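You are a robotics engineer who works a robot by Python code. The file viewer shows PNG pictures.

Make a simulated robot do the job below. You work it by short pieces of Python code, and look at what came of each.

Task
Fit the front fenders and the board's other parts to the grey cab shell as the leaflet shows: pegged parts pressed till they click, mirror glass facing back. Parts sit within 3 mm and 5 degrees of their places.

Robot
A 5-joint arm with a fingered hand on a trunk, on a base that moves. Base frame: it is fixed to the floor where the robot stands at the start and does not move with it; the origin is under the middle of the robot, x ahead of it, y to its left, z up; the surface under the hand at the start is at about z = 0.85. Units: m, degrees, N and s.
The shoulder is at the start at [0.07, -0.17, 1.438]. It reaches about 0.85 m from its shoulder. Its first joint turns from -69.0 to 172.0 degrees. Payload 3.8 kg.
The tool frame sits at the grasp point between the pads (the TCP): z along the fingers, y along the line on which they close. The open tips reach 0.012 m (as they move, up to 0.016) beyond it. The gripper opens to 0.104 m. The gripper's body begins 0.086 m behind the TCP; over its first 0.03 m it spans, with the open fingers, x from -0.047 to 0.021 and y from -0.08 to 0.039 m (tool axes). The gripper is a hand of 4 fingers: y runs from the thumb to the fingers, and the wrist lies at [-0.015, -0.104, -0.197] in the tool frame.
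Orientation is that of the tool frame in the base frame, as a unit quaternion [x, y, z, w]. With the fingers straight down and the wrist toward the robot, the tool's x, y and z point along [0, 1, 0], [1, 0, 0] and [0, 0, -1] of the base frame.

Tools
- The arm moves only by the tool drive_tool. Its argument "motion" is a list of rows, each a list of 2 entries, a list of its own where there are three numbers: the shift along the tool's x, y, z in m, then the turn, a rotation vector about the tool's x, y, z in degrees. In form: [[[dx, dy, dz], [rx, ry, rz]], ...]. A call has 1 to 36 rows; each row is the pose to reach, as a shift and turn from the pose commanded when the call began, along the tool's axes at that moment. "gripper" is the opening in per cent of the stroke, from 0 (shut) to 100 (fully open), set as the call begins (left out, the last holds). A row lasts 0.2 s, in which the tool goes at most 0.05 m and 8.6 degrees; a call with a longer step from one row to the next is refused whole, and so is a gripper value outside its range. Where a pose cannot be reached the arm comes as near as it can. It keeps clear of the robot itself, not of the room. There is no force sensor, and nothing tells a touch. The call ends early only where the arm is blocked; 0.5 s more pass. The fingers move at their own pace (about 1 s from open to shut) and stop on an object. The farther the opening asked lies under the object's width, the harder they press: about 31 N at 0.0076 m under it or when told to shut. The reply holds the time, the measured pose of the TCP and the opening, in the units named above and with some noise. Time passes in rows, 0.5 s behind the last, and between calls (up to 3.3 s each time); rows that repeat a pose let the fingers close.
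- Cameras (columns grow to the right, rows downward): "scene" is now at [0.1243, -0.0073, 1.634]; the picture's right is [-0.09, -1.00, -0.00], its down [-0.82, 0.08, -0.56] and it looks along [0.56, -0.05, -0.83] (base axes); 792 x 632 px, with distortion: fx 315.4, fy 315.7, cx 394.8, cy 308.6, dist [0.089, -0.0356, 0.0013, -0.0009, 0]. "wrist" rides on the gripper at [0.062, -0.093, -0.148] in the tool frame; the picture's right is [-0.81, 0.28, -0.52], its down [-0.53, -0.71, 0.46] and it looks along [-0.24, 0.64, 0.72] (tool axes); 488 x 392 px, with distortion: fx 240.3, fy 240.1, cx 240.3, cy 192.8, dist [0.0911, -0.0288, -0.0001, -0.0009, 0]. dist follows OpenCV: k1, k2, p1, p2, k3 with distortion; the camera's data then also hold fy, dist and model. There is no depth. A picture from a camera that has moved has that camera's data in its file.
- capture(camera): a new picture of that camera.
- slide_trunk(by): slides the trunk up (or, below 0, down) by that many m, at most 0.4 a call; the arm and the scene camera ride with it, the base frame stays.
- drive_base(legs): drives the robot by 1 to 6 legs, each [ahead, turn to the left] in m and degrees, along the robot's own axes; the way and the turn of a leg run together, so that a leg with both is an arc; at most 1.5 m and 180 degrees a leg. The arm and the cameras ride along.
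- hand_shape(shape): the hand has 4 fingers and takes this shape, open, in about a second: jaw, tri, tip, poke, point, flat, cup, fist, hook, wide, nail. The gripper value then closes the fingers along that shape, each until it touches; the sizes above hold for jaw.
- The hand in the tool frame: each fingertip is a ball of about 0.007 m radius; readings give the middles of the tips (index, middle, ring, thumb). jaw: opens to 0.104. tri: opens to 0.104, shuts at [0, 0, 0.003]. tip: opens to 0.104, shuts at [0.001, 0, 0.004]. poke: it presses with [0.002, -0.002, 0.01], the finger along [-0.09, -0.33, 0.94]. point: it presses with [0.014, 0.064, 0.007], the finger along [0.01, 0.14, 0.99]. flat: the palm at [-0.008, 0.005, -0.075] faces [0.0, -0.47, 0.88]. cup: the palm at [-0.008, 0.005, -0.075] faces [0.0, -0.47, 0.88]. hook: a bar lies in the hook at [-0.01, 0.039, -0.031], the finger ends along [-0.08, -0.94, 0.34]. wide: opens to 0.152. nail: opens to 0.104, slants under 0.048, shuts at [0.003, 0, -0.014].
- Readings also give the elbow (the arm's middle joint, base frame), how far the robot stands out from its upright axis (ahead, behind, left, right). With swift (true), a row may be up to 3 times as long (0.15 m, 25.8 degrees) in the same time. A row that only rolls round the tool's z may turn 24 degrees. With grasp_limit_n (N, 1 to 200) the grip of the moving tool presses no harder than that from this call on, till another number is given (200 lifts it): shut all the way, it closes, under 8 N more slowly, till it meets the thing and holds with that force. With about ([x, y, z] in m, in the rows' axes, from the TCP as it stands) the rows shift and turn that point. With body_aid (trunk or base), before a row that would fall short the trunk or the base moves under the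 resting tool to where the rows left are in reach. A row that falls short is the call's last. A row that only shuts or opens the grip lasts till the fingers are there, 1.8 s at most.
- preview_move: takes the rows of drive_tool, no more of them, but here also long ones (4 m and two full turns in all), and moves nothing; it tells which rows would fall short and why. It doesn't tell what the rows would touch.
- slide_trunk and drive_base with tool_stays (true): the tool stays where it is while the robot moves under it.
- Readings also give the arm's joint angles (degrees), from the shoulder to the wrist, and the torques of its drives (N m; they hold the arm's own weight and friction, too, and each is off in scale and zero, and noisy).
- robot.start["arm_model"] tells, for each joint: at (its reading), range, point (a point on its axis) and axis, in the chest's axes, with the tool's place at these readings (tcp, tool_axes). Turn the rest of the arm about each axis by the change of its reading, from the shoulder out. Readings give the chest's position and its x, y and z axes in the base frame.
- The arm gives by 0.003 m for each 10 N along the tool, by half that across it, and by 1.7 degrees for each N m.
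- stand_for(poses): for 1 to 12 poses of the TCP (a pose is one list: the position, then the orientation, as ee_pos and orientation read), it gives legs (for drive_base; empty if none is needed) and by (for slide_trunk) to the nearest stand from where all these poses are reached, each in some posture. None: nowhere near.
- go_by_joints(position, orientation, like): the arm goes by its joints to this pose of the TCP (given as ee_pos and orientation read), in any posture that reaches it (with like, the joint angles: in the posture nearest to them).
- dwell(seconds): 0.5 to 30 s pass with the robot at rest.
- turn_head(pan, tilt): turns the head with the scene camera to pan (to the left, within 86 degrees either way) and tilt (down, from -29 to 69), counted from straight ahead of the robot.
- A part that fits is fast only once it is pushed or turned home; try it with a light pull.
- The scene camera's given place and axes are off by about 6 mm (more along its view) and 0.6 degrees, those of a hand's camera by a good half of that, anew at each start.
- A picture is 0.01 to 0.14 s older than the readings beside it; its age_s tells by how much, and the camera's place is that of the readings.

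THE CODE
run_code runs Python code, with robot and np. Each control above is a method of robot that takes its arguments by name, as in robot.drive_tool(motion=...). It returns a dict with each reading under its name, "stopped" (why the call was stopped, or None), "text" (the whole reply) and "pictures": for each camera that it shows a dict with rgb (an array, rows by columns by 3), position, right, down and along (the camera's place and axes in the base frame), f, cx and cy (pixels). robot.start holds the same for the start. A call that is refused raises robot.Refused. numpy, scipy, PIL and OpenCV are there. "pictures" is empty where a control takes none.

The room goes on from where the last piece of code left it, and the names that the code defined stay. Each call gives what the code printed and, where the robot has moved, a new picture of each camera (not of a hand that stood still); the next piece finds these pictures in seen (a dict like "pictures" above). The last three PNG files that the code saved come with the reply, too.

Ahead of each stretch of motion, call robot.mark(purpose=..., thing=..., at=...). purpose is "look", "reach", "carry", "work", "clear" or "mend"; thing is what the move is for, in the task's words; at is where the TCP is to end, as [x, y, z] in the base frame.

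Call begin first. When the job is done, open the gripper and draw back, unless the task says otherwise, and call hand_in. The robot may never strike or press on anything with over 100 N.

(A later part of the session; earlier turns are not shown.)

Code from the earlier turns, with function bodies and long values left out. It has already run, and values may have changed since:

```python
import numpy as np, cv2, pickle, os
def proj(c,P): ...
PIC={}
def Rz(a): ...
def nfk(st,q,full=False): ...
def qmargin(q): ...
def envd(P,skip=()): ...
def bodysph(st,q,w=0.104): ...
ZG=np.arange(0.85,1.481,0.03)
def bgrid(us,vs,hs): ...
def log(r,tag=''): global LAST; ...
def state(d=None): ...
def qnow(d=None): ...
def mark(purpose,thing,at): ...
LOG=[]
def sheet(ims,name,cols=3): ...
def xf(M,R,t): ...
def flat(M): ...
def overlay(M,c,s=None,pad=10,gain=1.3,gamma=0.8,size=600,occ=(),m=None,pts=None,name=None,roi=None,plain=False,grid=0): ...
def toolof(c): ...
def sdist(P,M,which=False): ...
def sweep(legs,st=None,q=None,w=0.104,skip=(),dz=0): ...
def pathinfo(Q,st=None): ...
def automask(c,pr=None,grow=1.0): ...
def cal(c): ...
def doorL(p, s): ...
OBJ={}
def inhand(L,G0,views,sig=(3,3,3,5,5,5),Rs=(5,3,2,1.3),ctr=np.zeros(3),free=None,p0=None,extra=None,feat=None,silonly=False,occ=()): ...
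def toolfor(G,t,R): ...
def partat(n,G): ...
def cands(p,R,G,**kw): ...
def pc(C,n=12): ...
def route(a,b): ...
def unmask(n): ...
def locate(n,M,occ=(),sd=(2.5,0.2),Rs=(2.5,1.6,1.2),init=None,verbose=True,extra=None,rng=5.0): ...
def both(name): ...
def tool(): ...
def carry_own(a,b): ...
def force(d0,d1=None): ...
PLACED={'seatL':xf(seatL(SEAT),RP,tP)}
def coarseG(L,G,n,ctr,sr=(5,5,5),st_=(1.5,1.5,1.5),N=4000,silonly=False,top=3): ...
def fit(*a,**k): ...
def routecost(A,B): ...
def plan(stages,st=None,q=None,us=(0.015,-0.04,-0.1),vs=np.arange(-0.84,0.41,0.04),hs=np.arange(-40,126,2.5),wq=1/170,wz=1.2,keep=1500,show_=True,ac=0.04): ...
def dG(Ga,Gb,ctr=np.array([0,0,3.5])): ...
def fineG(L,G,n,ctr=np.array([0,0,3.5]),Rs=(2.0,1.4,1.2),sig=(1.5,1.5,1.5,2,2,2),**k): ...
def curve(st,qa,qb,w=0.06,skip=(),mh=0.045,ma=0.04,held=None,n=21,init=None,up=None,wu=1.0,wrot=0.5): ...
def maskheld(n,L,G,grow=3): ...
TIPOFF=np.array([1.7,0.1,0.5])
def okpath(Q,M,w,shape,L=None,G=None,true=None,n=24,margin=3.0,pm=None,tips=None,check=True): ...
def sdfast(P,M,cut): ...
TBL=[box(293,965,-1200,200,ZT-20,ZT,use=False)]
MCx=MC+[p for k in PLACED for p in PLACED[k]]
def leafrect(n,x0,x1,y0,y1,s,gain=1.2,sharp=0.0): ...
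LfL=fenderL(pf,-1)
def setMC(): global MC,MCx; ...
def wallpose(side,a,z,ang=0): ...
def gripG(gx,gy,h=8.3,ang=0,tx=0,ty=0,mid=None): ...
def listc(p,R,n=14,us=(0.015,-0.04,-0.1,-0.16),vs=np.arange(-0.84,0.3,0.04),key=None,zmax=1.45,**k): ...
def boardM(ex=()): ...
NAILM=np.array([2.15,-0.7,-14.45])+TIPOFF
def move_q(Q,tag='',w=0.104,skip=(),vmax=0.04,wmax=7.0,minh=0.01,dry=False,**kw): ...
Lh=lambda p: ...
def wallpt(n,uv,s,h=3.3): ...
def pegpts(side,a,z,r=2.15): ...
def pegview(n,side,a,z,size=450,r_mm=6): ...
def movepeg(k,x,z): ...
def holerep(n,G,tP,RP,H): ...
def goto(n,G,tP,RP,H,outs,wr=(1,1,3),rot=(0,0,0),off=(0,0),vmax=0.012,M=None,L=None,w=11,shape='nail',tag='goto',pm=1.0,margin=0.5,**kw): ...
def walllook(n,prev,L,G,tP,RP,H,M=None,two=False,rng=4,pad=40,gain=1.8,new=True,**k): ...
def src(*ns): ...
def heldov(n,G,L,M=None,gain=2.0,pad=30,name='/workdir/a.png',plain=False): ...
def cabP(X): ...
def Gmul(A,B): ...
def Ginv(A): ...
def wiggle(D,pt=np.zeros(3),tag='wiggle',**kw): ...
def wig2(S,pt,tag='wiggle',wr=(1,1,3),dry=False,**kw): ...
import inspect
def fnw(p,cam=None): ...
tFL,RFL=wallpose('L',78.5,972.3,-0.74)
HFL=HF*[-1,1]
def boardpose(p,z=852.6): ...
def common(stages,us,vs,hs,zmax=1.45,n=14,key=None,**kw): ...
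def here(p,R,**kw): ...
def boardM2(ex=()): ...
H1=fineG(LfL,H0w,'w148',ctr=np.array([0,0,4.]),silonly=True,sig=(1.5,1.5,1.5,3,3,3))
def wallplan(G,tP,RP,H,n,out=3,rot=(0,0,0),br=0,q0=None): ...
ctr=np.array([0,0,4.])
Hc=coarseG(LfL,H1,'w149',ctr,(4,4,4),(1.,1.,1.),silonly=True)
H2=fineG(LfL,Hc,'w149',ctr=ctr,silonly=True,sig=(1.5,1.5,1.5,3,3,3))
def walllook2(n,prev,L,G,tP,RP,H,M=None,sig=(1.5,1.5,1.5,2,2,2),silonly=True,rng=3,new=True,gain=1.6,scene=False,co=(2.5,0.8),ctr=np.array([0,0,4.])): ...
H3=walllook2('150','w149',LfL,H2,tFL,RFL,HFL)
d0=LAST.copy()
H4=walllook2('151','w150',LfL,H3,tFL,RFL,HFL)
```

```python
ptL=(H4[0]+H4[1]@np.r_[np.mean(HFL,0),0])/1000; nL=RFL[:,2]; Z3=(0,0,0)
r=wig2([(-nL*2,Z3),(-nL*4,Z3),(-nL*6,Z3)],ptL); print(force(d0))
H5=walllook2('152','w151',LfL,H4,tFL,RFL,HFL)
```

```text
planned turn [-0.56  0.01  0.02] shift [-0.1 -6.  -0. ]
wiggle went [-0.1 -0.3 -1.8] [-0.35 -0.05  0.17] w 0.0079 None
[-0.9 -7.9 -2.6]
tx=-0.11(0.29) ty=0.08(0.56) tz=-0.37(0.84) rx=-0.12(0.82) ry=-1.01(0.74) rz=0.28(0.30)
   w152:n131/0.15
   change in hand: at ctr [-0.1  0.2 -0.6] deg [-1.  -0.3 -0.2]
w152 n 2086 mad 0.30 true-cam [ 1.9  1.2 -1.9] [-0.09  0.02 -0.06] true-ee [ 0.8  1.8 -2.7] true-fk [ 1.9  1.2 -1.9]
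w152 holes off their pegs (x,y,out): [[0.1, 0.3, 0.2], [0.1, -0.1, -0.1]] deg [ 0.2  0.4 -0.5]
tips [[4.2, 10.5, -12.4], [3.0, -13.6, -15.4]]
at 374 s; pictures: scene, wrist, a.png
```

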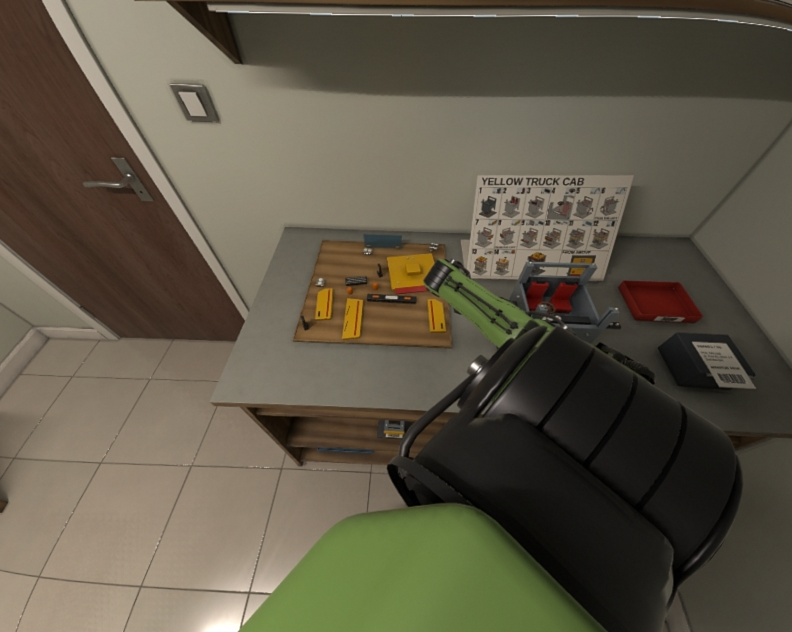

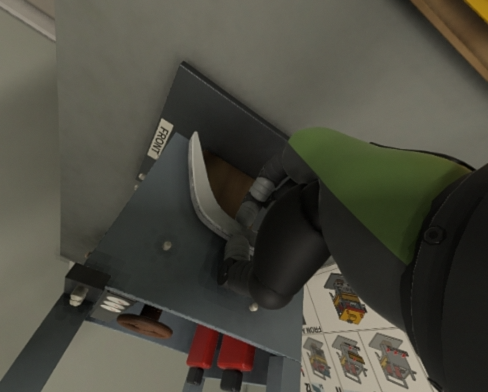

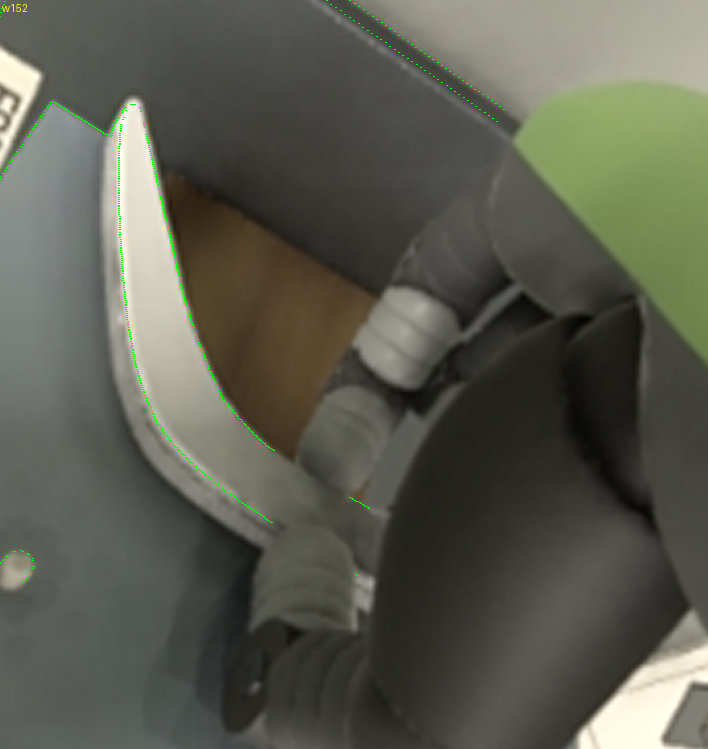

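```python
r=wig2([(-nL*2.5,Z3),(-nL*2.5,Z3),(nL*1.5,Z3),(nL*5,Z3)],ptL); print(force(d0))
r=wig2([(nL*0,Z3),(nL*0,Z3),(nL*1.7,Z3),(nL*3.4,Z3)],ptL,gripper=0,grasp_limit_n=1.5); print(force(d0))
H6=walllook2('153','w152',LfL,H5,tFL,RFL,HFL,sig=(2.5,2.5,2.5,2,2,2),co=(2,1.5))
```

```text
planned turn [ 0.47 -0.01 -0.02] shift [0.1 5.  0. ]
wiggle went [ 0.4 -0.8  0.6] [ 0.4   0.08 -0.12] w 0.0072 None
[ 0.7  0.7 -1.8]
planned turn [ 0.32 -0.01 -0.01] shift [0.  3.4 0. ]
wiggle went [ 0.1  2.8 -1.1] [0.28 0.02 0.09] w 0.0072 None
[ 0.6  2.5 -0.9]
tx=-0.05(0.23) ty=1.28(0.61) tz=2.10(0.86) rx=-0.05(0.62) ry=0.24(0.50) rz=-0.00(0.29)
   w153:n146/0.14
   change in hand: at ctr [ 0.2 -0.6  3.3] deg [-0.6 -0.2 -0.4]
w153 n 2054 mad 0.29 true-cam [ 1.7  2.6 -2.2] [-0.02  0.    0.06] true-ee [ 1.   4.1 -2.7] true-fk [ 1.7  2.6 -2.2]
w153 holes off their pegs (x,y,out): [[0.1, -0.0, 0.5], [0.1, -0.1, -0.1]] deg [-1.2  0.8 -0.1]
tips [[4.1, 10.7, -12.7], [2.2, -15.2, -13.9]]
at 376 s; pictures: scene, wrist, a.png
```

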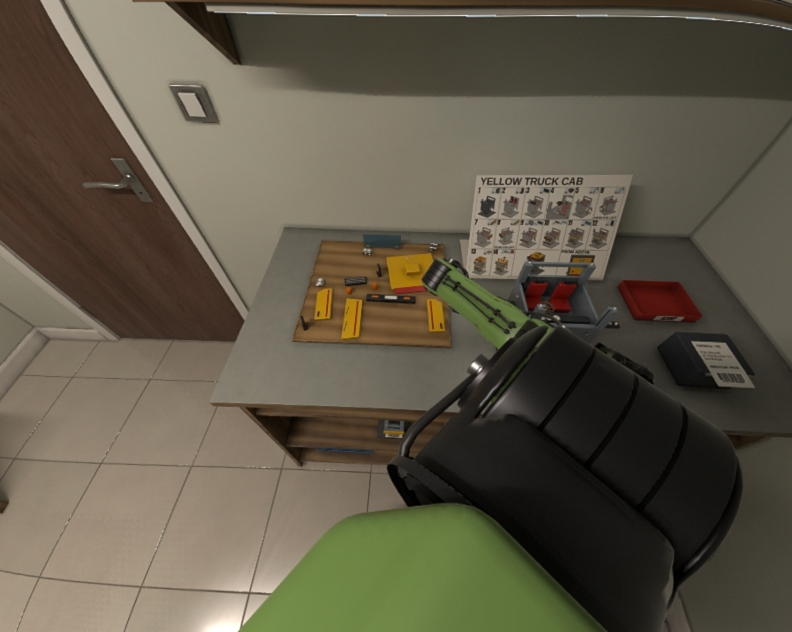

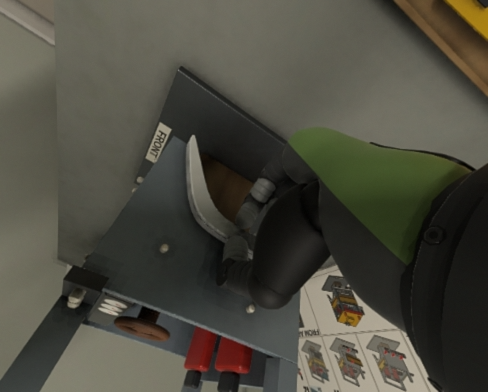

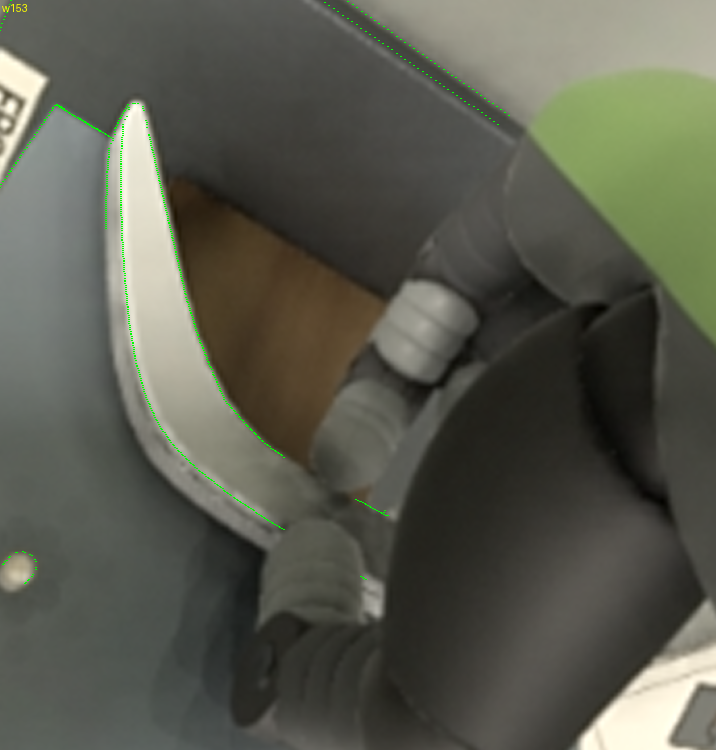

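```python
PLACED['fenderL']=xf(LfL,RFL,tFL); setMC()
im=leafrect('w5',0,450,0,315,3.4); im.save('/workdir/a.png') if hasattr(im,'save') else None
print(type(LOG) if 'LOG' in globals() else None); src('log')
seen_=set()
for d in LOG:
    if d.get('shape') in('nail','wide','tip'):
        k=(d['shape'],round(d['gripper_width']*200))
        if k not in seen_: seen_.add(k); print(d['shape'],d['gripper_width'],(np.array(d['fingertips'])*1000).round(1).tolist())
```

```text
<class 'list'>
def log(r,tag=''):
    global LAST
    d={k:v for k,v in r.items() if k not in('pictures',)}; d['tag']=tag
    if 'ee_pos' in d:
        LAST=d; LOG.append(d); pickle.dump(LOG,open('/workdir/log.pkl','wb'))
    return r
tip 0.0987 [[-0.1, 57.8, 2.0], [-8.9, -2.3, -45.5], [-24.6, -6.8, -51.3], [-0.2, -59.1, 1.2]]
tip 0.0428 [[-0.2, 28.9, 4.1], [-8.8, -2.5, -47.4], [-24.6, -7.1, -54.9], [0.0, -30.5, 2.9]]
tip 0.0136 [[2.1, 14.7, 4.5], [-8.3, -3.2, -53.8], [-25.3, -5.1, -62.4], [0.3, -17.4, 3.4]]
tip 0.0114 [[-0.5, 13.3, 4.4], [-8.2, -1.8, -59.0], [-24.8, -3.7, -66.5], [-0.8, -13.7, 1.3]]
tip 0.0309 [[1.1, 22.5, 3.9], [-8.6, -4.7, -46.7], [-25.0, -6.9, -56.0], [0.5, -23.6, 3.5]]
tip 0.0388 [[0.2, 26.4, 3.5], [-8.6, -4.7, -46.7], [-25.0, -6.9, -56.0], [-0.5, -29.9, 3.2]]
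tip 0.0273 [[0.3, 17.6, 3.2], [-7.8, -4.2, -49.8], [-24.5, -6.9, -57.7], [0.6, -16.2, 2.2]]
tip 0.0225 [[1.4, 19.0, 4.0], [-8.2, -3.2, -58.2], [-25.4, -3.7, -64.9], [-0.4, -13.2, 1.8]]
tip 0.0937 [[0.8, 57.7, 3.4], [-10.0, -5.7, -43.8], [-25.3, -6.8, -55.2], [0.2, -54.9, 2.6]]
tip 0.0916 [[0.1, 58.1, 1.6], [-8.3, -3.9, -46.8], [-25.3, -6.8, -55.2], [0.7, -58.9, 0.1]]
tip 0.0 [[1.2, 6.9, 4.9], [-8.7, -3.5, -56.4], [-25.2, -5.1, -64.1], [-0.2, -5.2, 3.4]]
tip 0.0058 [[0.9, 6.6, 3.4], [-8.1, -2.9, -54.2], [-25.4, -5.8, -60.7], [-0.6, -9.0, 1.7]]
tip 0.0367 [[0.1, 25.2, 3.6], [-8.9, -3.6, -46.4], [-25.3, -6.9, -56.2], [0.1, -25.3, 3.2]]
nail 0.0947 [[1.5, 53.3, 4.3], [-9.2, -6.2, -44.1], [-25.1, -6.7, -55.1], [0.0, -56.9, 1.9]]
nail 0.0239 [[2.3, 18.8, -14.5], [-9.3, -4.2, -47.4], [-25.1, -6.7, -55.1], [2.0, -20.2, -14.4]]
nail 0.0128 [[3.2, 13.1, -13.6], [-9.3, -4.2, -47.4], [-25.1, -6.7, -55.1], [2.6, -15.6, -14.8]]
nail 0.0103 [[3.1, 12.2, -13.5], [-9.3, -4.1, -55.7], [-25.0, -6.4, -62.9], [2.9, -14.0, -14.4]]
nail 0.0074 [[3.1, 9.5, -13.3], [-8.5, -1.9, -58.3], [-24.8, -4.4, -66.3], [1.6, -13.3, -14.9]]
at 376 s; pictures: a.png
```

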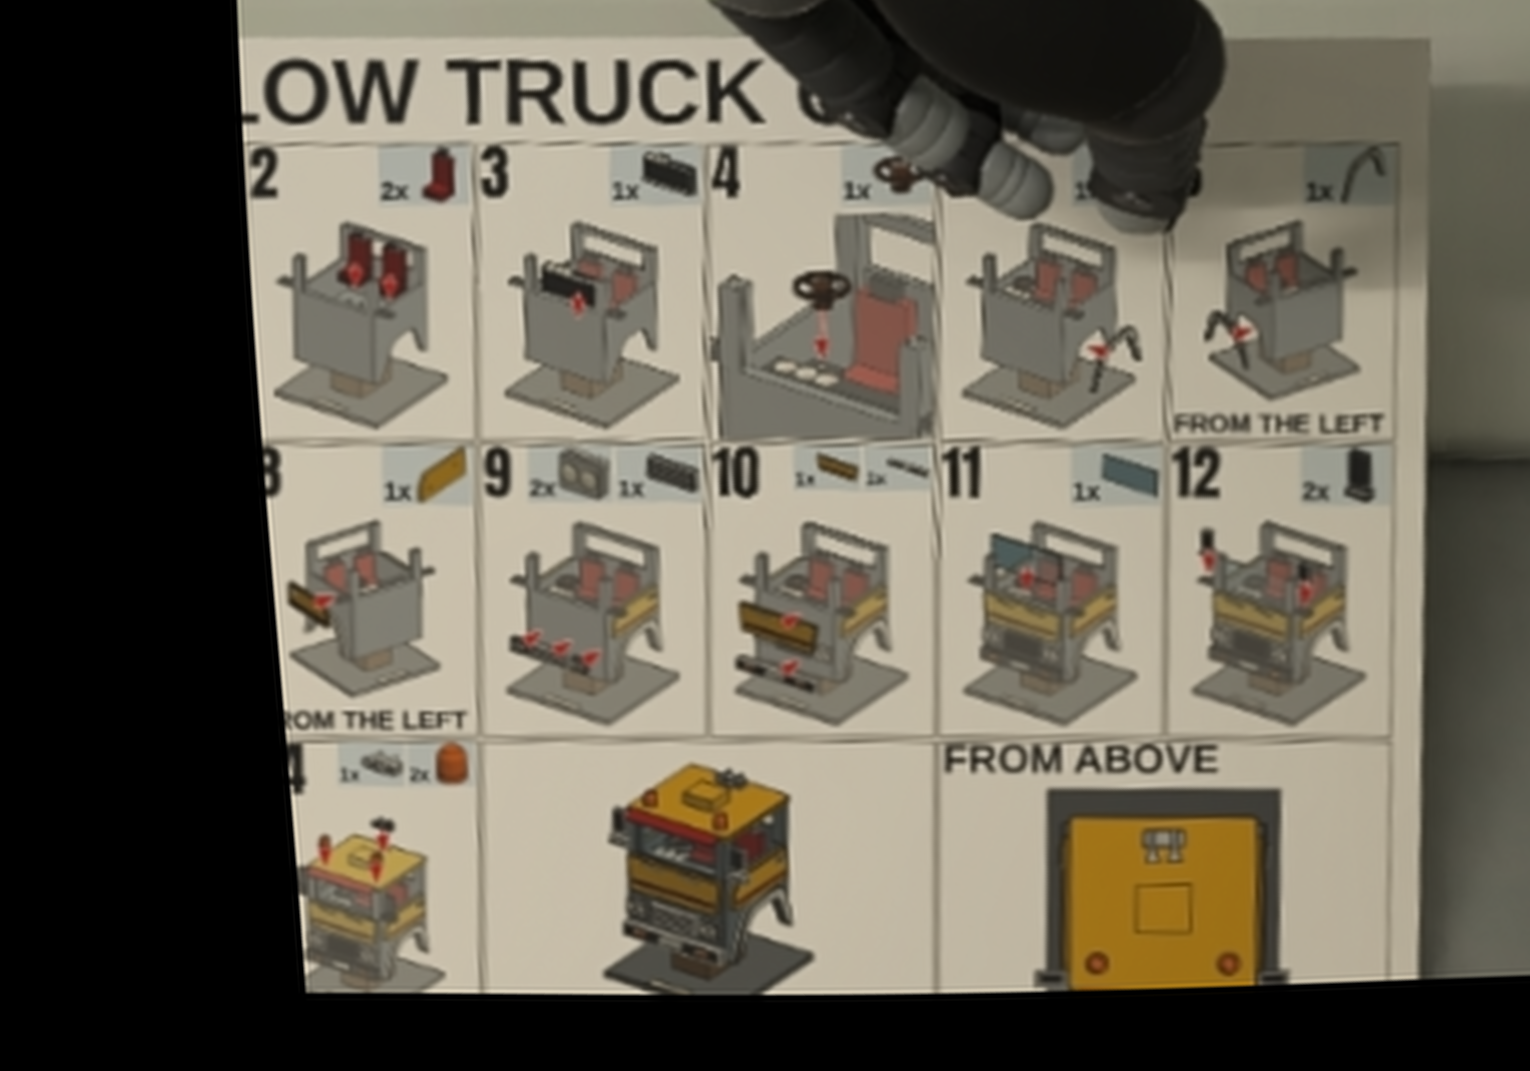

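```python
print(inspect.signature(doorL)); pd_=OBJ['doors'].p
LdR=doorL(pd_,-1) if True else None; LdL=doorL(pd_,1)
for p in LdR: print(p['z'],np.round(p['poly'],1).tolist(),p.get('decal'))
bDR=(np.array([pd_['u2'],pd_['v2'],pd_['z']]),Rz(pd_['yaw2'])); bDL=(np.array([pd_['u1'],pd_['v1'],pd_['z']]),Rz(pd_['yaw1']))
tDR,RDR=wallpose('R',68,1006,0); tDL,RDL=wallpose('L',68,1006,0)
GR=gripG(-10,0,12,0,mid=NAILM); GL=gripG(10,0,12,0,mid=NAILM)
S=[dict(poses=[(*toolfor(GR,*bDR),0,'pick doorR')]),dict(poses=[(*toolfor(GR,tDR,RDR),0,'place doorR')]),dict(poses=[(*toolfor(GL,*bDL),0,'pick doorL')]),dict(poses=[(*toolfor(GL,tDL,RDL),0,'place doorL')])]
out=plan(S)
for s in S: print(s['poses'][0][3]); listc(*s['poses'][0][:2],n=7)
```

```text
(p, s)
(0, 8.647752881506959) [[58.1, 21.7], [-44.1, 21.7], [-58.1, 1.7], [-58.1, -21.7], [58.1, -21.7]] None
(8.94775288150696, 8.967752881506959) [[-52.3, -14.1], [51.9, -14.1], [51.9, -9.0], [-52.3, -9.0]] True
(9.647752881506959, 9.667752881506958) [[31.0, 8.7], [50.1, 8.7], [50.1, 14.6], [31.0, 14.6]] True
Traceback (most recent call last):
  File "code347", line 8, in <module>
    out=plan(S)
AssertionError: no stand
at 376 s; pictures: none, as the robot has not moved
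```

```python
for s in S:
    print(s['poses'][0][3])
    try: listc(*s['poses'][0][:2],n=8,zmax=1.485)
    except Exception as e: print('  ',repr(e))
```

```text
pick doorR
place doorR
  u 0.01 v -0.40 h   8 z 0.859 q [ -2. 127.  76.  96. -87.] sens [-1.9 -0.5 -1.4] arm 0.106
  u -0.10 v -0.76 h  38 z 0.858 q [  1. 134.  94.  58. -64.] sens [-1.2 -2.1 -1.1] arm 0.102
  u -0.10 v -0.56 h  22 z 0.890 q [ -6. 128.  82.  77. -80.] sens [-2.2 -1.3 -1.2] arm 0.110
  u 0.01 v -0.32 h   0 z 1.006 q [ -25.  124.   73.   92. -110.] sens [-2.7  0.1 -0.4] arm 0.094
  u -0.10 v -0.44 h  20 z 0.867 q [-11. 126.  58.  99. -87.] sens [-2.6 -0.1 -1.3] arm 0.104
  u 0.01 v -0.84 h  70 z 1.469 q [ -50.   54.  101.    8. -139.] sens [ 0.   1.7 -2.5] arm 0.108
  u 0.01 v -0.52 h  10 z 0.908 q [  2. 128. 102.  71. -82.] sens [-2.1 -1.7 -1.4] arm 0.117
  u -0.04 v -0.80 h  38 z 0.895 q [  5. 136. 112.  42. -61.] sens [-0.7 -2.9 -1.1] arm 0.085
pick doorL
  u 0.01 v -0.04 h  58 z 1.419 q [  11.   28.   63. -102.  129.] sens [-0.2 -1.3  0.8] arm 0.078
  u 0.01 v 0.16 h  45 z 1.471 q [  5.  32.  55. -82. 120.] sens [-0.5 -1.   1.1] arm 0.078
  u 0.01 v 0.24 h  32 z 1.379 q [  6.  35.  74. -95. 108.] sens [-0.7 -1.3  1. ] arm 0.078
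  u -0.10 v 0.08 h  48 z 1.293 q [  25.   39.   60. -104.  108.] sens [-1.5 -1.4  0.6] arm 0.073
  u 0.01 v -0.12 h  68 z 1.472 q [ 21.  27.  35. -87. 134.] sens [-0.9 -1.4  1.4] arm 0.078
  u -0.04 v 0.16 h  48 z 1.460 q [ 16.  35.  37. -74. 115.] sens [-1.5 -0.9  1.6] arm 0.078
  u -0.10 v 0.28 h  38 z 1.345 q [ 27.  42.  38. -78.  97.] sens [-2.7 -0.6  1.4] arm 0.078
  u -0.16 v 0.28 h  40 z 1.128 q [  43.   55.   49. -101.   82.] sens [-4.  -0.7 -0.2] arm 0.054
place doorL
  u -0.10 v -0.28 h  50 z 1.471 q [   1.   41.   65. -104.  -55.] sens [-1.1 -1.3  1.3] arm 0.075
  u 0.01 v -0.16 h  38 z 1.477 q [ -16.   41.   86. -104.  -52.] sens [-0.4 -1.4  1.5] arm 0.075
  u 0.01 v 0.04 h  25 z 1.476 q [ -9.  48.  64. -78. -67.] sens [-1.2 -0.6  1.7] arm 0.119
  u 0.01 v 0.00 h  20 z 1.400 q [ -7.  50.  85. -97. -72.] sens [-1.5 -1.2  1.6] arm 0.099
  u 0.01 v 0.16 h  12 z 1.371 q [  8.  54.  60. -75. -88.] sens [-2.1 -0.   1.4] arm 0.119
  u 0.01 v 0.08 h  10 z 1.296 q [  8.  54.  86. -99. -90.] sens [-2.4 -1.   1.1] arm 0.110
  u 0.01 v 0.16 h  20 z 1.444 q [  4.  52.  42. -61. -81.] sens [-2.1  0.5  2. ] arm 0.119
  u -0.16 v -0.16 h  40 z 1.348 q [  12.   52.   65. -104.  -74.] sens [-2.4 -1.3  1.1] arm 0.086
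at 376 s; pictures: none, as the robot has not moved
```

```python
src('roots','bgrid')
def Dn(phi): 
    y=np.array([np.cos(np.radians(phi)),np.sin(np.radians(phi)),0]); z=np.array([0,0,-1.]); return np.c_[np.cross(y,z),y,z]
GG=bgrid((0.018,-0.04,-0.1,-0.16,-0.22),np.arange(-0.84,0.41,0.04),np.arange(-60,150,2.5))
pD=np.array([0.575,-0.339,0.851])
for phi in range(-180,180,15):
    c=cands(pD,Dn(phi),GG,w=0.05,ac=0.02,mm=3); c=c[c[:,3]<1.487]
    if len(c): b=c[np.argmin(np.linalg.norm(c[:,9:12],axis=1))]; print(phi,len(c),b[:4].round(2),b[4:9].round(0),b[9:12].round(1))
    else: print(phi,0)
```

```text
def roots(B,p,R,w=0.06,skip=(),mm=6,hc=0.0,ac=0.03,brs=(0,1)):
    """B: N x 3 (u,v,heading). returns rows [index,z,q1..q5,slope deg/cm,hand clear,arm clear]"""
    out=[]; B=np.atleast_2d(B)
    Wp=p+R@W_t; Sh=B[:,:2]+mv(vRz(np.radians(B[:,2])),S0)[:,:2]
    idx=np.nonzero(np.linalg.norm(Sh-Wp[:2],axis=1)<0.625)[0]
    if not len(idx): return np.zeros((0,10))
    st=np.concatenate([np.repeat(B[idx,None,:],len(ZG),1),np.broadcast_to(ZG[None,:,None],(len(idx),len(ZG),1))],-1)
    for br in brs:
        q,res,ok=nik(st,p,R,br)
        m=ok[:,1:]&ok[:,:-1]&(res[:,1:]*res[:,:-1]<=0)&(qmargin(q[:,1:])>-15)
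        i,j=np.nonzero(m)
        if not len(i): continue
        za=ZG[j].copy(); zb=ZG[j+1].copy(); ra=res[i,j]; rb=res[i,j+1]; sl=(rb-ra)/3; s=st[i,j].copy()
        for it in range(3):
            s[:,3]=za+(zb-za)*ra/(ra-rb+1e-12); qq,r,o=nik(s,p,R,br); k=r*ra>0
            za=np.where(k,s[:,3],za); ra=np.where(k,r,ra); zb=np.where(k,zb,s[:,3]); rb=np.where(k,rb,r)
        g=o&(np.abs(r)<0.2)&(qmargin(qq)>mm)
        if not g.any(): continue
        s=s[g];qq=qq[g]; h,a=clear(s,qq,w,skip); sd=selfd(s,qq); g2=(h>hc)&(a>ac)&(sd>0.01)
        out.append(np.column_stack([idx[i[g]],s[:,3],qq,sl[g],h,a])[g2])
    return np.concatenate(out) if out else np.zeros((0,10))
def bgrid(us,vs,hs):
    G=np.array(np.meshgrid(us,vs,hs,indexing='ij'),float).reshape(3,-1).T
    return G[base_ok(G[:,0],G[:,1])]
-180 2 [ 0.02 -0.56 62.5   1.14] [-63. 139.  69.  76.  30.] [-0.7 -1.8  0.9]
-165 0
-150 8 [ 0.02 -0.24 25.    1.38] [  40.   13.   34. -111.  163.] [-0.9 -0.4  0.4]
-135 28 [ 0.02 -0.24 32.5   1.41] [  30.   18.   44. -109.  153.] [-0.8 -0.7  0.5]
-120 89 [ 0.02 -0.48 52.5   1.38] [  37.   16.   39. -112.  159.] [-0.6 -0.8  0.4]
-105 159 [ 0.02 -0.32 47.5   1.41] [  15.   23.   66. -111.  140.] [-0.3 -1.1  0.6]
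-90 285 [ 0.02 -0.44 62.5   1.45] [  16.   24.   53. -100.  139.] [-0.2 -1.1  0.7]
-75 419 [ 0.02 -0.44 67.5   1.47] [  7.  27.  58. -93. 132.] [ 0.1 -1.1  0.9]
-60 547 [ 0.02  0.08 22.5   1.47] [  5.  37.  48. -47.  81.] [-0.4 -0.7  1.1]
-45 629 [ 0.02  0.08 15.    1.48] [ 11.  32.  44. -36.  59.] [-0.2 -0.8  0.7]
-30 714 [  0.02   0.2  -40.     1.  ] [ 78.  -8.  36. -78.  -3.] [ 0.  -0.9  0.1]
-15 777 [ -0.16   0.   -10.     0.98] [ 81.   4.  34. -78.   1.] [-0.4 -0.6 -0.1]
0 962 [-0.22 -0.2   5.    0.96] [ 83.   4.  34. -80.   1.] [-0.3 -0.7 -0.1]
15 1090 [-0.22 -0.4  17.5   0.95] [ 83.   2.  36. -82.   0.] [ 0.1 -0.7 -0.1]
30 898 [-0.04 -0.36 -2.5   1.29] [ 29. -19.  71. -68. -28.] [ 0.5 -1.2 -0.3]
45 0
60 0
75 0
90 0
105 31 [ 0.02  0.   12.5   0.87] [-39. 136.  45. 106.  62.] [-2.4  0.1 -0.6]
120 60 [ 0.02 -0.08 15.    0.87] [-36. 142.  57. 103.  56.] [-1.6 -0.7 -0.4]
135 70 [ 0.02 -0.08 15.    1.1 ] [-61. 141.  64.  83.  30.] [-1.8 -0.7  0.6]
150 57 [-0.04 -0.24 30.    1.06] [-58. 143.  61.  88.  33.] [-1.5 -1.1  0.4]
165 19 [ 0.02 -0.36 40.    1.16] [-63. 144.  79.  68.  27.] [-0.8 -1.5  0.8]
at 376 s; pictures: none, as the robot has not moved
```

```python
G180=gripG(-10,0,12,180,mid=NAILM); print(G180)
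for nm,(p,R) in (('pick thumb low',toolfor(G180,*bDR)),('place thumb low',toolfor(G180,tDR,RDR))):
    print(nm); 
    c=cands(p,R,GG,w=0.05,ac=0.015,mm=3); c=c[c[:,3]<1.487]; c=c[np.argsort(np.linalg.norm(c[:,9:12],axis=1))]; print(len(c)); pc(c[::max(1,len(c)//10)],10)
GG2=bgrid((0.019,-0.02,-0.06,-0.12),np.arange(-0.5,0.41,0.02),np.arange(-30,60,1.5))
for ang in (0,5,10,-5,-10):
  for ty in (-12,-6,0,6,12):
    G=gripG(-10,0,12,ang,0,ty,mid=NAILM); p,R=toolfor(G,*bDR); c=cands(p,R,GG2,w=0.05,ac=0.015,mm=2); c=c[(c[:,3]<1.487)]
    if len(c): b=c[np.argmax(qmargin(c[:,4:9]))]; print(ang,ty,round(np.degrees(np.arctan2(R[1,1],R[0,1]))),len(c),b[:4].round(2),b[4:9].round(0),b[9:12].round(1))
print(ZG[[0,-1]], LAST['trunk travel left (down, up)'], state())
```

```text
(array([-6.15, -0.6 , -1.95]), array([[-1.,  0.,  0.],
       [ 0.,  1.,  0.],
       [ 0.,  0., -1.]]))
pick thumb low
306
  u 0.02 v -0.44 h  62 z 1.438 q [  14.   25.   59. -103.  137.] sens [-0.1 -1.2  0.7] arm 0.018
  u -0.04 v -0.20 h  45 z 1.436 q [ 11.  32.  56. -89. 120.] sens [-0.7 -1.1  1. ] arm 0.071
  u -0.04 v -0.12 h  40 z 1.445 q [ 11.  34.  50. -81. 115.] sens [-1.  -1.   1.2] arm 0.071
  u 0.02 v 0.00 h  20 z 1.306 q [   9.   37.   85. -103.   98.] sens [-1.1 -1.4  0.8] arm 0.066
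  u -0.04 v 0.12 h  18 z 1.290 q [ 26.  42.  55. -85.  85.] sens [-2.  -0.5  0.8] arm 0.071
  u -0.04 v 0.08 h  25 z 1.387 q [ 21.  40.  41. -71.  94.] sens [-2.  -0.3  1.4] arm 0.071
  u 0.02 v 0.28 h   8 z 1.249 q [ 39.  45.  39. -71.  68.] sens [-2.9  0.8  0.8] arm 0.071
  u 0.02 v 0.32 h   8 z 1.169 q [ 48.  50.  36. -75.  59.] sens [-3.8  1.8  0.4] arm 0.065
  u 0.02 v 0.24 h  15 z 1.356 q [ 33.  44.  22. -55.  77.] sens [-5.1  2.3  3. ] arm 0.071
  u -0.10 v 0.20 h  35 z 0.974 q [ 59.  75.  37. -95.  56.] sens [-12.7   5.8  -4.5] arm 0.027
place thumb low
0
0 6 92 117 [ 0.02  0.02 13.5   0.99] [-49. 129.  51.  91.  67.] [-3.1  0.4  0.3]
0 12 92 153 [-0.02 -0.06 22.5   1.01] [-50. 127.  50.  90.  75.] [-3.5  0.1  0.5]
5 0 97 151 [ 0.02  0.02 12.    0.99] [-47. 130.  54.  87.  59.] [-2.9  0.3  0.3]
5 6 97 164 [ 0.02  0.   13.5   0.98] [-48. 132.  53.  92.  65.] [-2.8  0.1  0.2]
5 12 97 184 [-0.02 -0.08 22.5   0.97] [-48. 130.  50.  95.  75.] [-3.  -0.1  0.1]
10 0 102 162 [ 0.02  0.   13.5   1.04] [-51. 129.  59.  82.  54.] [-2.9  0.1  0.6]
10 6 102 224 [-0.06 -0.12 28.5   0.99] [-49. 127.  48.  92.  70.] [-3.6 -0.1  0.3]
10 12 102 177 [-0.02 -0.12 24.    0.99] [-48. 132.  57.  90.  73.] [-2.6 -0.5  0.3]
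-5 6 87 88 [ 0.02  0.04 13.5   0.99] [-49. 127.  47.  92.  69.] [-3.5  0.8  0.3]
-5 12 87 73 [ 0.02  0.02 16.5   1.02] [-53. 125.  48.  92.  72.] [-3.7  0.8  0.6]
-10 12 82 40 [ 0.02  0.06 18.    0.99] [-53. 122.  35. 101.  74.] [-5.6  2.5  0.4]
[0.85 1.48] [-0.86, 0.08] [-0.1    -0.2813 48.2444  1.4066]
at 376 s; pictures: none, as the robot has not moved
```

```python
src('bodysph')
def armroom(st,q,M=None):
    M=MCx if M is None else M; hp,hr,ap,ar=bodysph(np.array(st,float),np.array(q,float),0.04)
    return round(float((sdist(ap*1000,M)-ar*1000).min()),1),round(float((sdist(hp*1000,M)-hr*1000).min()),1)
p,R=toolfor(GR,*bDR); c=cands(p,R,GG2,w=0.05,ac=-0.02,mm=5); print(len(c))
c=c[np.argsort(np.linalg.norm(c[:,9:12],axis=1)+3*np.abs(c[:,3]-1.0))]
for r in c[::8][:16]: print(r[:4].round(3),r[4:9].round(0),r[9:12].round(1),round(r[13],3),armroom(r[:4],r[4:9]))
```

```text
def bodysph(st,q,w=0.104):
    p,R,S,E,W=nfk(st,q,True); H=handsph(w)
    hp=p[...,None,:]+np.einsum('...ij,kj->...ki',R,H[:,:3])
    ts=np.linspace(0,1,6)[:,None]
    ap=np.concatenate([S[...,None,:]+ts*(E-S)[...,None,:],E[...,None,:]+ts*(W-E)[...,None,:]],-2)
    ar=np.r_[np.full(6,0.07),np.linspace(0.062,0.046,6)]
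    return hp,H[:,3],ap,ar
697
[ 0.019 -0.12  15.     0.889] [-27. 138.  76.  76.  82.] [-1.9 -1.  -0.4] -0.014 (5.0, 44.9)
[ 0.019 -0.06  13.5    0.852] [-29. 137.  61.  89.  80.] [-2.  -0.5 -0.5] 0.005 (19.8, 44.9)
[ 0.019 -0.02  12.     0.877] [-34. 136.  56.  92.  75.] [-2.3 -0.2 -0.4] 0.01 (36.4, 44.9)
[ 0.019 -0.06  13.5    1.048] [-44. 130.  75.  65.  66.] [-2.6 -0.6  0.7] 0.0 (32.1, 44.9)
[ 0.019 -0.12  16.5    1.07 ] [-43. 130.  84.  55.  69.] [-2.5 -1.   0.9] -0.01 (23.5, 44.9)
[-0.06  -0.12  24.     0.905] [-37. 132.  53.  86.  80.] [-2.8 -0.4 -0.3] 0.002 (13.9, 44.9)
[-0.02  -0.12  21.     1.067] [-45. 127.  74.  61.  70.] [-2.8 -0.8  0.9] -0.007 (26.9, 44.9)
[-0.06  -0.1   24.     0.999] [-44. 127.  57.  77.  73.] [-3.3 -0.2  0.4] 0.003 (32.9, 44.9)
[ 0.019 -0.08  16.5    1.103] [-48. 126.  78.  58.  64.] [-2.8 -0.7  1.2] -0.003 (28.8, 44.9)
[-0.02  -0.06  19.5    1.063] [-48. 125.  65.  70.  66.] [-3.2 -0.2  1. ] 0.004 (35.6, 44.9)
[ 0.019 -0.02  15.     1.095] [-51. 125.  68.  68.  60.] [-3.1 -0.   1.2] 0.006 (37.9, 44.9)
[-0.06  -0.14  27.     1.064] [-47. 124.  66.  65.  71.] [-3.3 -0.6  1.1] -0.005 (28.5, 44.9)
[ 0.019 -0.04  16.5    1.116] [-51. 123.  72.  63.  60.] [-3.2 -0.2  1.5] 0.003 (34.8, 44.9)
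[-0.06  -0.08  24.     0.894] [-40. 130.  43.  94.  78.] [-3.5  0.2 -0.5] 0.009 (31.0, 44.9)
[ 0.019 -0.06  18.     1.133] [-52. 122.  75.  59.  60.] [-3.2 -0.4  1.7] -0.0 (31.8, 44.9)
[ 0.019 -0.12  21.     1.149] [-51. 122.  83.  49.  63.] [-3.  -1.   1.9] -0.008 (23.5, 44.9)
at 376 s; pictures: none, as the robot has not moved
```

```python
def finec(p,R,GG,amin=22,mm=6,zmax=1.48,zmin=0.86,M=None,**kw):
    c=cands(p,R,GG,w=0.05,ac=-0.07,mm=mm,**kw); c=c[(c[:,3]<zmax)&(c[:,3]>zmin)]
    if not len(c): return c
    hp,hr,ap,ar=bodysph(c[:,:4],c[:,4:9],0.04); ts=ap.reshape(-1,3)*1000
    d=(sdfast(ts,MCx if M is None else M,140).reshape(len(c),-1)-ar*1000).min(1); d2=(envd(ap,('cab',))-ar).min(1)*1000
    c[:,13]=np.minimum(d,d2)/1000; return c[c[:,13]>amin/1000]
GG3=bgrid((0.019,-0.02,-0.06,-0.1,-0.14),np.arange(-0.7,0.3,0.02),np.arange(-30,70,1.5))
A=finec(*toolfor(GR,*bDR),GG3); B=finec(*toolfor(GR,tDR,RDR),GG3); print(len(A),len(B),A[:,1].min(),B[:,1].max())
T=routecost(state()[None],A)[0][:,None]+routecost(A,B)+0.25*np.linalg.norm(A[:,9:12],axis=1)[:,None]+0.3*np.linalg.norm(B[:,9:12],axis=1)[None]+1.2*np.abs(A[:,3,None]-B[None,:,3])+1.2*np.abs(A[:,3,None]-state()[3])
for k in np.argsort(T.ravel())[:400:40]:
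    i,j=np.unravel_index(k,T.shape); print('%.2f'%T[i,j]); pc(A[i:i+1]); pc(B[j:j+1])
print(np.round(nfk(A[i,:4],A[i,4:9],True)[2:],3))
```

```text
566 1952 -0.3199999999999996 -0.21999999999999953
4.31
  u 0.02 v -0.12 h  15 z 1.018 q [-38. 133.  83.  60.  73.] sens [-2.3 -1.1  0.4] arm 0.024
  u -0.06 v -0.36 h  10 z 0.958 q [ -22.  123.   62.   97. -102.] sens [-3.   0.2 -0.8] arm 0.070
4.36
  u 0.02 v -0.12 h  15 z 1.018 q [-38. 133.  83.  60.  73.] sens [-2.3 -1.1  0.4] arm 0.024
  u -0.14 v -0.50 h  24 z 0.897 q [-14. 125.  63.  89. -86.] sens [-2.8 -0.5 -1.1] arm 0.070
4.39
  u 0.02 v -0.12 h  16 z 1.070 q [-43. 130.  84.  55.  69.] sens [-2.5 -1.   0.9] arm 0.023
  u -0.06 v -0.38 h   9 z 1.025 q [ -26.  121.   72.   85. -107.] sens [-3.3 -0.1 -0.2] arm 0.070
4.40
  u 0.02 v -0.12 h  16 z 1.070 q [-43. 130.  84.  55.  69.] sens [-2.5 -1.   0.9] arm 0.023
  u -0.14 v -0.46 h  21 z 0.960 q [-21. 122.  63.  88. -95.] sens [-3.4 -0.2 -0.7] arm 0.070
4.42
  u 0.02 v -0.12 h  18 z 1.103 q [-46. 127.  84.  53.  67.] sens [-2.6 -1.   1.2] arm 0.023
  u -0.06 v -0.36 h   9 z 1.034 q [ -29.  120.   68.   88. -109.] sens [-3.4  0.2 -0.1] arm 0.070
4.43
  u 0.02 v -0.12 h  15 z 1.018 q [-38. 133.  83.  60.  73.] sens [-2.3 -1.1  0.4] arm 0.024
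  u -0.06 v -0.48 h  16 z 0.869 q [ -4. 127.  77.  87. -83.] sens [-2.1 -0.8 -1.3] arm 0.070
4.45
  u 0.02 v -0.12 h  16 z 1.070 q [-43. 130.  84.  55.  69.] sens [-2.5 -1.   0.9] arm 0.023
  u -0.10 v -0.40 h  20 z 0.878 q [-16. 124.  50. 105. -91.] sens [-3.   0.4 -1.4] arm 0.070
4.45
  u 0.02 v -0.12 h  20 z 1.128 q [-49. 125.  84.  51.  65.] sens [-2.8 -1.   1.5] arm 0.023
  u -0.10 v -0.42 h  16 z 0.932 q [-18. 123.  63.  93. -95.] sens [-3.  -0.1 -0.9] arm 0.070
4.46
  u 0.02 v -0.12 h  15 z 1.018 q [-38. 133.  83.  60.  73.] sens [-2.3 -1.1  0.4] arm 0.024
  u 0.02 v -0.30 h   0 z 0.993 q [ -26.  124.   68.   97. -111.] sens [-2.7  0.3 -0.5] arm 0.070
4.47
  u 0.02 v -0.12 h  18 z 1.103 q [-46. 127.  84.  53.  67.] sens [-2.6 -1.   1.2] arm 0.023
  u -0.06 v -0.44 h  15 z 0.874 q [ -8. 126.  70.  93. -87.] sens [-2.2 -0.5 -1.3] arm 0.070
[[ 0.138 -0.259  1.103]
 [ 0.381 -0.465  1.224]
 [ 0.604 -0.442  1.047]]
at 376 s; pictures: none, as the robot has not moved
```

```python
k=A[A[:,1]<-0.17]; k=k[np.argsort(k[:,1])]; print(len(k)); pc(k[::max(1,len(k)//24)],24)
print('place'); k=B[(B[:,1]>-0.3)]; k=k[np.argsort(np.linalg.norm(k[:,9:12],axis=1)+10*(-k[:,1]))]; pc(k[::6],10)
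```

```text
131
  u -0.14 v -0.32 h  58 z 1.182 q [-54. 100.  52.  58.  73.] sens [-12.9  -1.6   7.7] arm 0.023
  u -0.14 v -0.28 h  51 z 1.136 q [-53. 108.  52.  62.  74.] sens [-7.9 -0.9  3.6] arm 0.023
  u -0.06 v -0.26 h  62 z 1.301 q [-59.  84.  61.  47.  58.] sens [ 14.4   0.8 -17.9] arm 0.026
  u -0.10 v -0.26 h  68 z 1.277 q [-58.  80.  46.  59.  60.] sens [ 14.1  -1.7 -11.6] arm 0.033
  u -0.14 v -0.26 h  56 z 1.170 q [-55. 100.  47.  65.  70.] sens [-15.4   0.2   8. ] arm 0.029
  u -0.10 v -0.24 h  45 z 1.169 q [-54. 108.  62.  55.  70.] sens [-6.1 -1.   3.8] arm 0.023
  u -0.06 v -0.24 h  63 z 1.306 q [-60.  80.  56.  51.  56.] sens [ 10.4  -0.5 -11.6] arm 0.029
  u -0.14 v -0.24 h  51 z 1.140 q [-54. 105.  47.  67.  71.] sens [-10.6   0.1   4.6] arm 0.030
  u -0.14 v -0.24 h  46 z 1.100 q [-52. 111.  49.  68.  74.] sens [-7.  -0.3  2.5] arm 0.026
  u -0.14 v -0.22 h  54 z 1.156 q [-56.  99.  42.  71.  68.] sens [-18.6   2.1   8.4] arm 0.034
  u -0.14 v -0.22 h  46 z 1.101 q [-52. 110.  46.  71.  73.] sens [-8.1  0.1  2.7] arm 0.031
  u -0.10 v -0.22 h  40 z 1.132 q [-52. 114.  62.  59.  71.] sens [-5.  -0.8  2.5] arm 0.024
  u -0.06 v -0.22 h  48 z 1.245 q [-58.  99.  67.  48.  61.] sens [-10.8  -1.5  10.8] arm 0.024
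  u -0.14 v -0.20 h  45 z 1.082 q [-52. 111.  43.  75.  73.] sens [-8.2  0.5  2.3] arm 0.034
  u -0.14 v -0.20 h  52 z 1.142 q [-56. 100.  39.  74.  68.] sens [-18.3   2.8   7.2] arm 0.037
  u -0.10 v -0.20 h  51 z 1.211 q [-57.  97.  53.  61.  63.] sens [-17.1   1.   12.3] arm 0.032
  u -0.10 v -0.20 h  44 z 1.164 q [-54. 108.  58.  60.  67.] sens [-7.  -0.4  4. ] arm 0.028
  u -0.06 v -0.20 h  38 z 1.176 q [-53. 112.  71.  51.  67.] sens [-4.6 -1.   3.2] arm 0.023
  u -0.10 v -0.20 h  40 z 1.137 q [-53. 112.  60.  61.  70.] sens [-5.5 -0.5  2.8] arm 0.027
  u -0.06 v -0.18 h  32 z 1.118 q [-49. 120.  71.  56.  70.] sens [-3.6 -0.9  1.8] arm 0.024
  u -0.06 v -0.18 h  38 z 1.181 q [-54. 110.  68.  53.  65.] sens [-5.1 -0.8  3.6] arm 0.025
  u -0.10 v -0.18 h  68 z 1.247 q [-59.  77.  31.  74.  56.] sens [ 17.6  -6.6 -10.2] arm 0.042
  u -0.10 v -0.18 h  48 z 1.193 q [-57. 100.  52.  63.  63.] sens [-13.1   1.1   8.3] arm 0.033
  u -0.10 v -0.18 h  40 z 1.140 q [-53. 111.  57.  64.  68.] sens [-6.2 -0.2  3.1] arm 0.030
place
  u 0.02 v -0.30 h   3 z 0.916 q [ -18.  125.   60.  106. -103.] sens [-2.4  0.4 -1. ] arm 0.070
  u -0.02 v -0.30 h   8 z 0.932 q [ -23.  123.   52.  108. -104.] sens [-2.9  0.8 -1. ] arm 0.070
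  u 0.02 v -0.28 h   2 z 1.146 q [ -44.  117.   67.   87. -127.] sens [-3.7  1.   1. ] arm 0.070
  u -0.02 v -0.30 h   6 z 1.131 q [ -42.  116.   64.   88. -123.] sens [-4.   1.1  0.9] arm 0.070
  u 0.02 v -0.26 h   4 z 1.180 q [ -50.  113.   60.   90. -132.] sens [-4.3  2.   1.7] arm 0.070
  u 0.02 v -0.22 h   6 z 1.135 q [ -49.  112.   46.  103. -131.] sens [-4.9  3.4  1.3] arm 0.070
  u 0.02 v -0.30 h   6 z 1.230 q [ -52.  111.   69.   79. -133.] sens [-4.6  1.4  2.7] arm 0.070
  u -0.06 v -0.28 h  14 z 1.102 q [ -43.  112.   46.  101. -121.] sens [-5.6  3.   0.8] arm 0.070
  u -0.02 v -0.24 h  10 z 1.115 q [ -47.  111.   43.  104. -127.] sens [-5.7  3.9  1.1] arm 0.070
  u -0.02 v -0.28 h  12 z 1.206 q [ -51.  107.   56.   89. -131.] sens [-6.1  3.1  3. ] arm 0.070
at 376 s; pictures: none, as the robot has not moved
```

```python
mark('clear','left front fender',tool()[0]+np.array([0,0.04,0]))
r=wig2([(nL*0,Z3),(nL*3,Z3),(nL*14,Z3),(nL*28,Z3),(nL*40,Z3)],ptL,gripper=22,grasp_limit_n=200)
both('154'); PIC['w154']['own']=carry_own('w153','w154'); locate('w154',MCx,init=PIC['w154']['own'],rng=3)
def fnw(p,side,L):
    t,R=wallpose(side,p['a'],p['z'],p['ang']); return xf(L,R,t+R[:,2]*p['o'])
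pFL=fit(lambda p:fnw(p,'L',LfL),dict(a=78.5,z=972.3,ang=-0.74,o=0),dict(a=2,z=2,ang=2,o=0.05),['w154'],Rs=(2,1.4,1.2),step=1.0,silonly=True)
overlay(MCx,'w154',size=900,gain=1.6,roi=(100,120,330,340)).save('/workdir/a.png')
stD=np.array([0.017,-0.09,14.]); c=finec(*toolfor(GR,*bDR),stD[None],amin=10); pc(c)
for s_ in ([0.017,-0.06,14.],[0.017,-0.04,13.],[0.017,-0.02,12.]): pc(finec(*toolfor(GR,*bDR),np.array([s_]),amin=10))
```

```text
planned turn [ 3.89 -0.06 -0.3 ] shift [ 0.4 40.   0. ]
wiggle went [ 0.9 40.9  0.2] [ 3.94  0.07 -0.42] w 0.0229 None
w154 n 1743 mad 0.44 true-cam [ 2.2  2.1 -2.8] [-0.07 -0.09  0.06] true-ee [ 0.8  3.7 -3.4] true-fk [ 2.2  2.1 -2.8]
a=78.24(0.23) z=972.40(0.07) ang=-1.06(0.21) o=-0.00(0.05)
   w154:n133/0.12
  u 0.02 v -0.09 h  14 z 0.881 q [-28. 138.  70.  81.  80.] sens [-2.  -0.7 -0.4] arm 0.011
  u 0.02 v -0.09 h  14 z 1.022 q [-40. 132.  79.  64.  71.] sens [-2.4 -0.8  0.5] arm 0.028
  u 0.02 v -0.06 h  14 z 1.055 q [-45. 129.  75.  65.  66.] sens [-2.7 -0.5  0.8] arm 0.032
  u 0.02 v -0.04 h  13 z 0.860 q [-31. 137.  58.  91.  77.] sens [-2.2 -0.3 -0.5] arm 0.029
  u 0.02 v -0.04 h  13 z 1.039 q [-45. 130.  71.  70.  66.] sens [-2.7 -0.4  0.6] arm 0.035
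  u 0.02 v -0.02 h  12 z 0.888 q [-35. 135.  57.  91.  74.] sens [-2.3 -0.2 -0.4] arm 0.037
  u 0.02 v -0.02 h  12 z 1.012 q [-44. 131.  66.  75.  66.] sens [-2.7 -0.2  0.4] arm 0.039
at 379 s; pictures: scene, wrist, a.png
```

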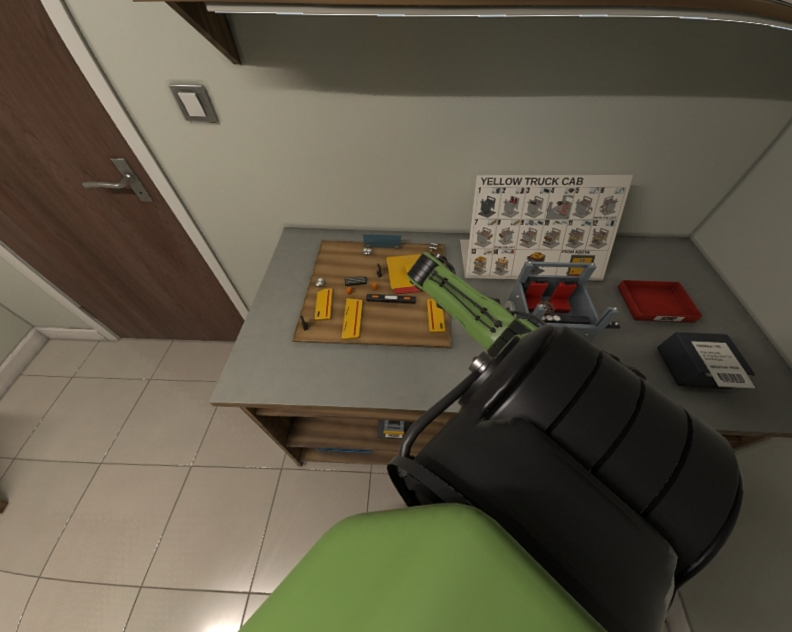

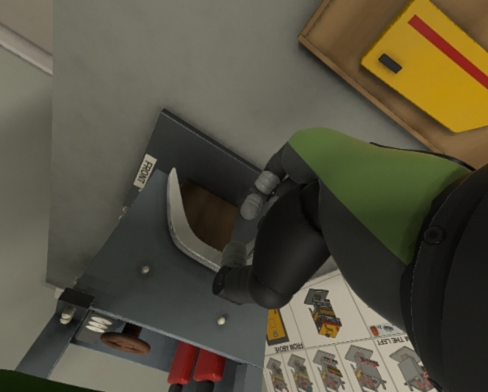

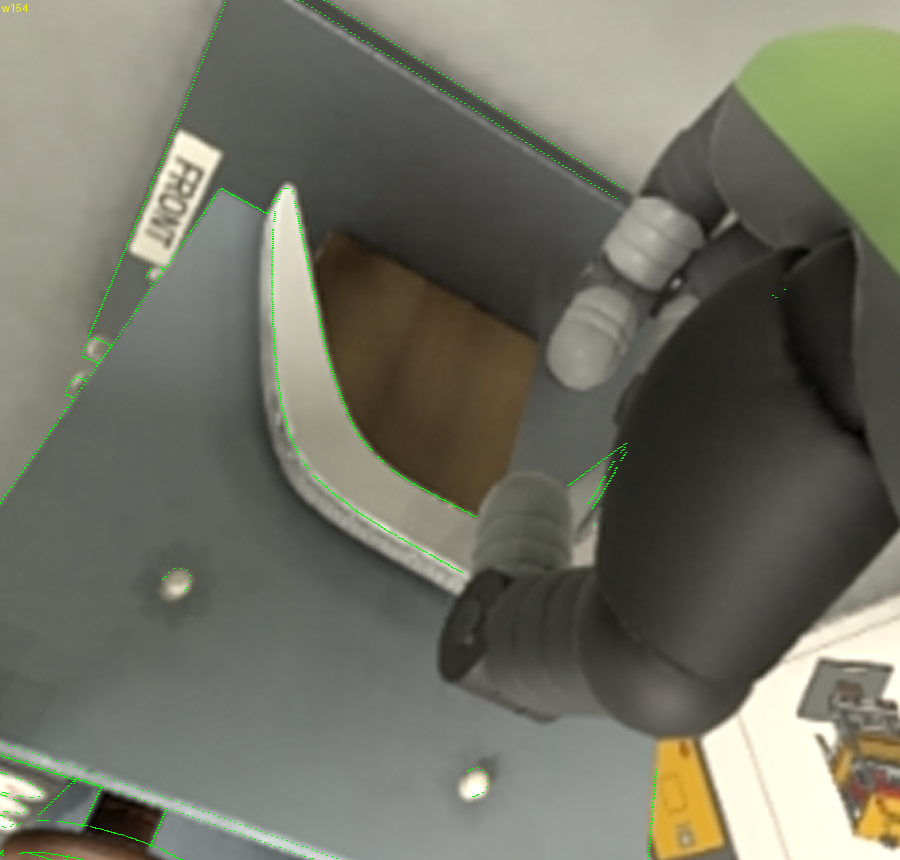

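```python
stD=np.array([0.016,-0.05,14.5]); c=finec(*toolfor(GR,*bDR),stD[None],amin=10,zmin=0.95); pc(c); qD=c[0,4:9]
st=state(); Q=curve(st,qnow(),qD,0.05,skip=(),init=[(0,0,0,0,0),(20,0,20,0,0),(-20,0,20,0,0)])[1::2]; pathinfo(Q)
okpath(Q,boardM(('fenders',))+MCx+TBL,47,'nail',n=60,margin=15)
move_q(Q,'to door R',w=0.05,skip=('cab',),dry=True)
legs=route(state(),stD)[0]; print(legs, sweep(legs,q=qD,w=0.05))
d=stD[:2]-st[:2]; ch=np.degrees(np.arctan2(d[1],d[0])); tr=2*(ch-st[2]); La=np.linalg.norm(d)*np.radians(tr/2)/np.sin(np.radians(tr/2)); legs2=[[La,tr],[0,stD[2]-st[2]-tr]]; print(legs2,sweep(legs2,q=qD,w=0.05)); src('base_ok')
```

```text
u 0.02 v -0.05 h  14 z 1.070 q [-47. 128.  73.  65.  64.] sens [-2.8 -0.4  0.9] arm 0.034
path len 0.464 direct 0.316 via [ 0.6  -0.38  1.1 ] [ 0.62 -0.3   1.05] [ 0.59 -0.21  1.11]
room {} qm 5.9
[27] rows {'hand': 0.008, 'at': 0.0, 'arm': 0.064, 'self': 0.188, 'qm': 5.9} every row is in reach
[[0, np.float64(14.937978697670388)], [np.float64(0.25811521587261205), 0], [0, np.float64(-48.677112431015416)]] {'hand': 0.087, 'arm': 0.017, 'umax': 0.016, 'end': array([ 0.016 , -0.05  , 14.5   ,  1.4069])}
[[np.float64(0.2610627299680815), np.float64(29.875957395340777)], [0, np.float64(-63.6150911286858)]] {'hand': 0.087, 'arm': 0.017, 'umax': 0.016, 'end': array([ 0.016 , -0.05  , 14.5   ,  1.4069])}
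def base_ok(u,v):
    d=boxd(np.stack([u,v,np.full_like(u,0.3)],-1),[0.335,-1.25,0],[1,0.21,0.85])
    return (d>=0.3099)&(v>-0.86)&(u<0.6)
at 379 s; pictures: scene, wrist
```

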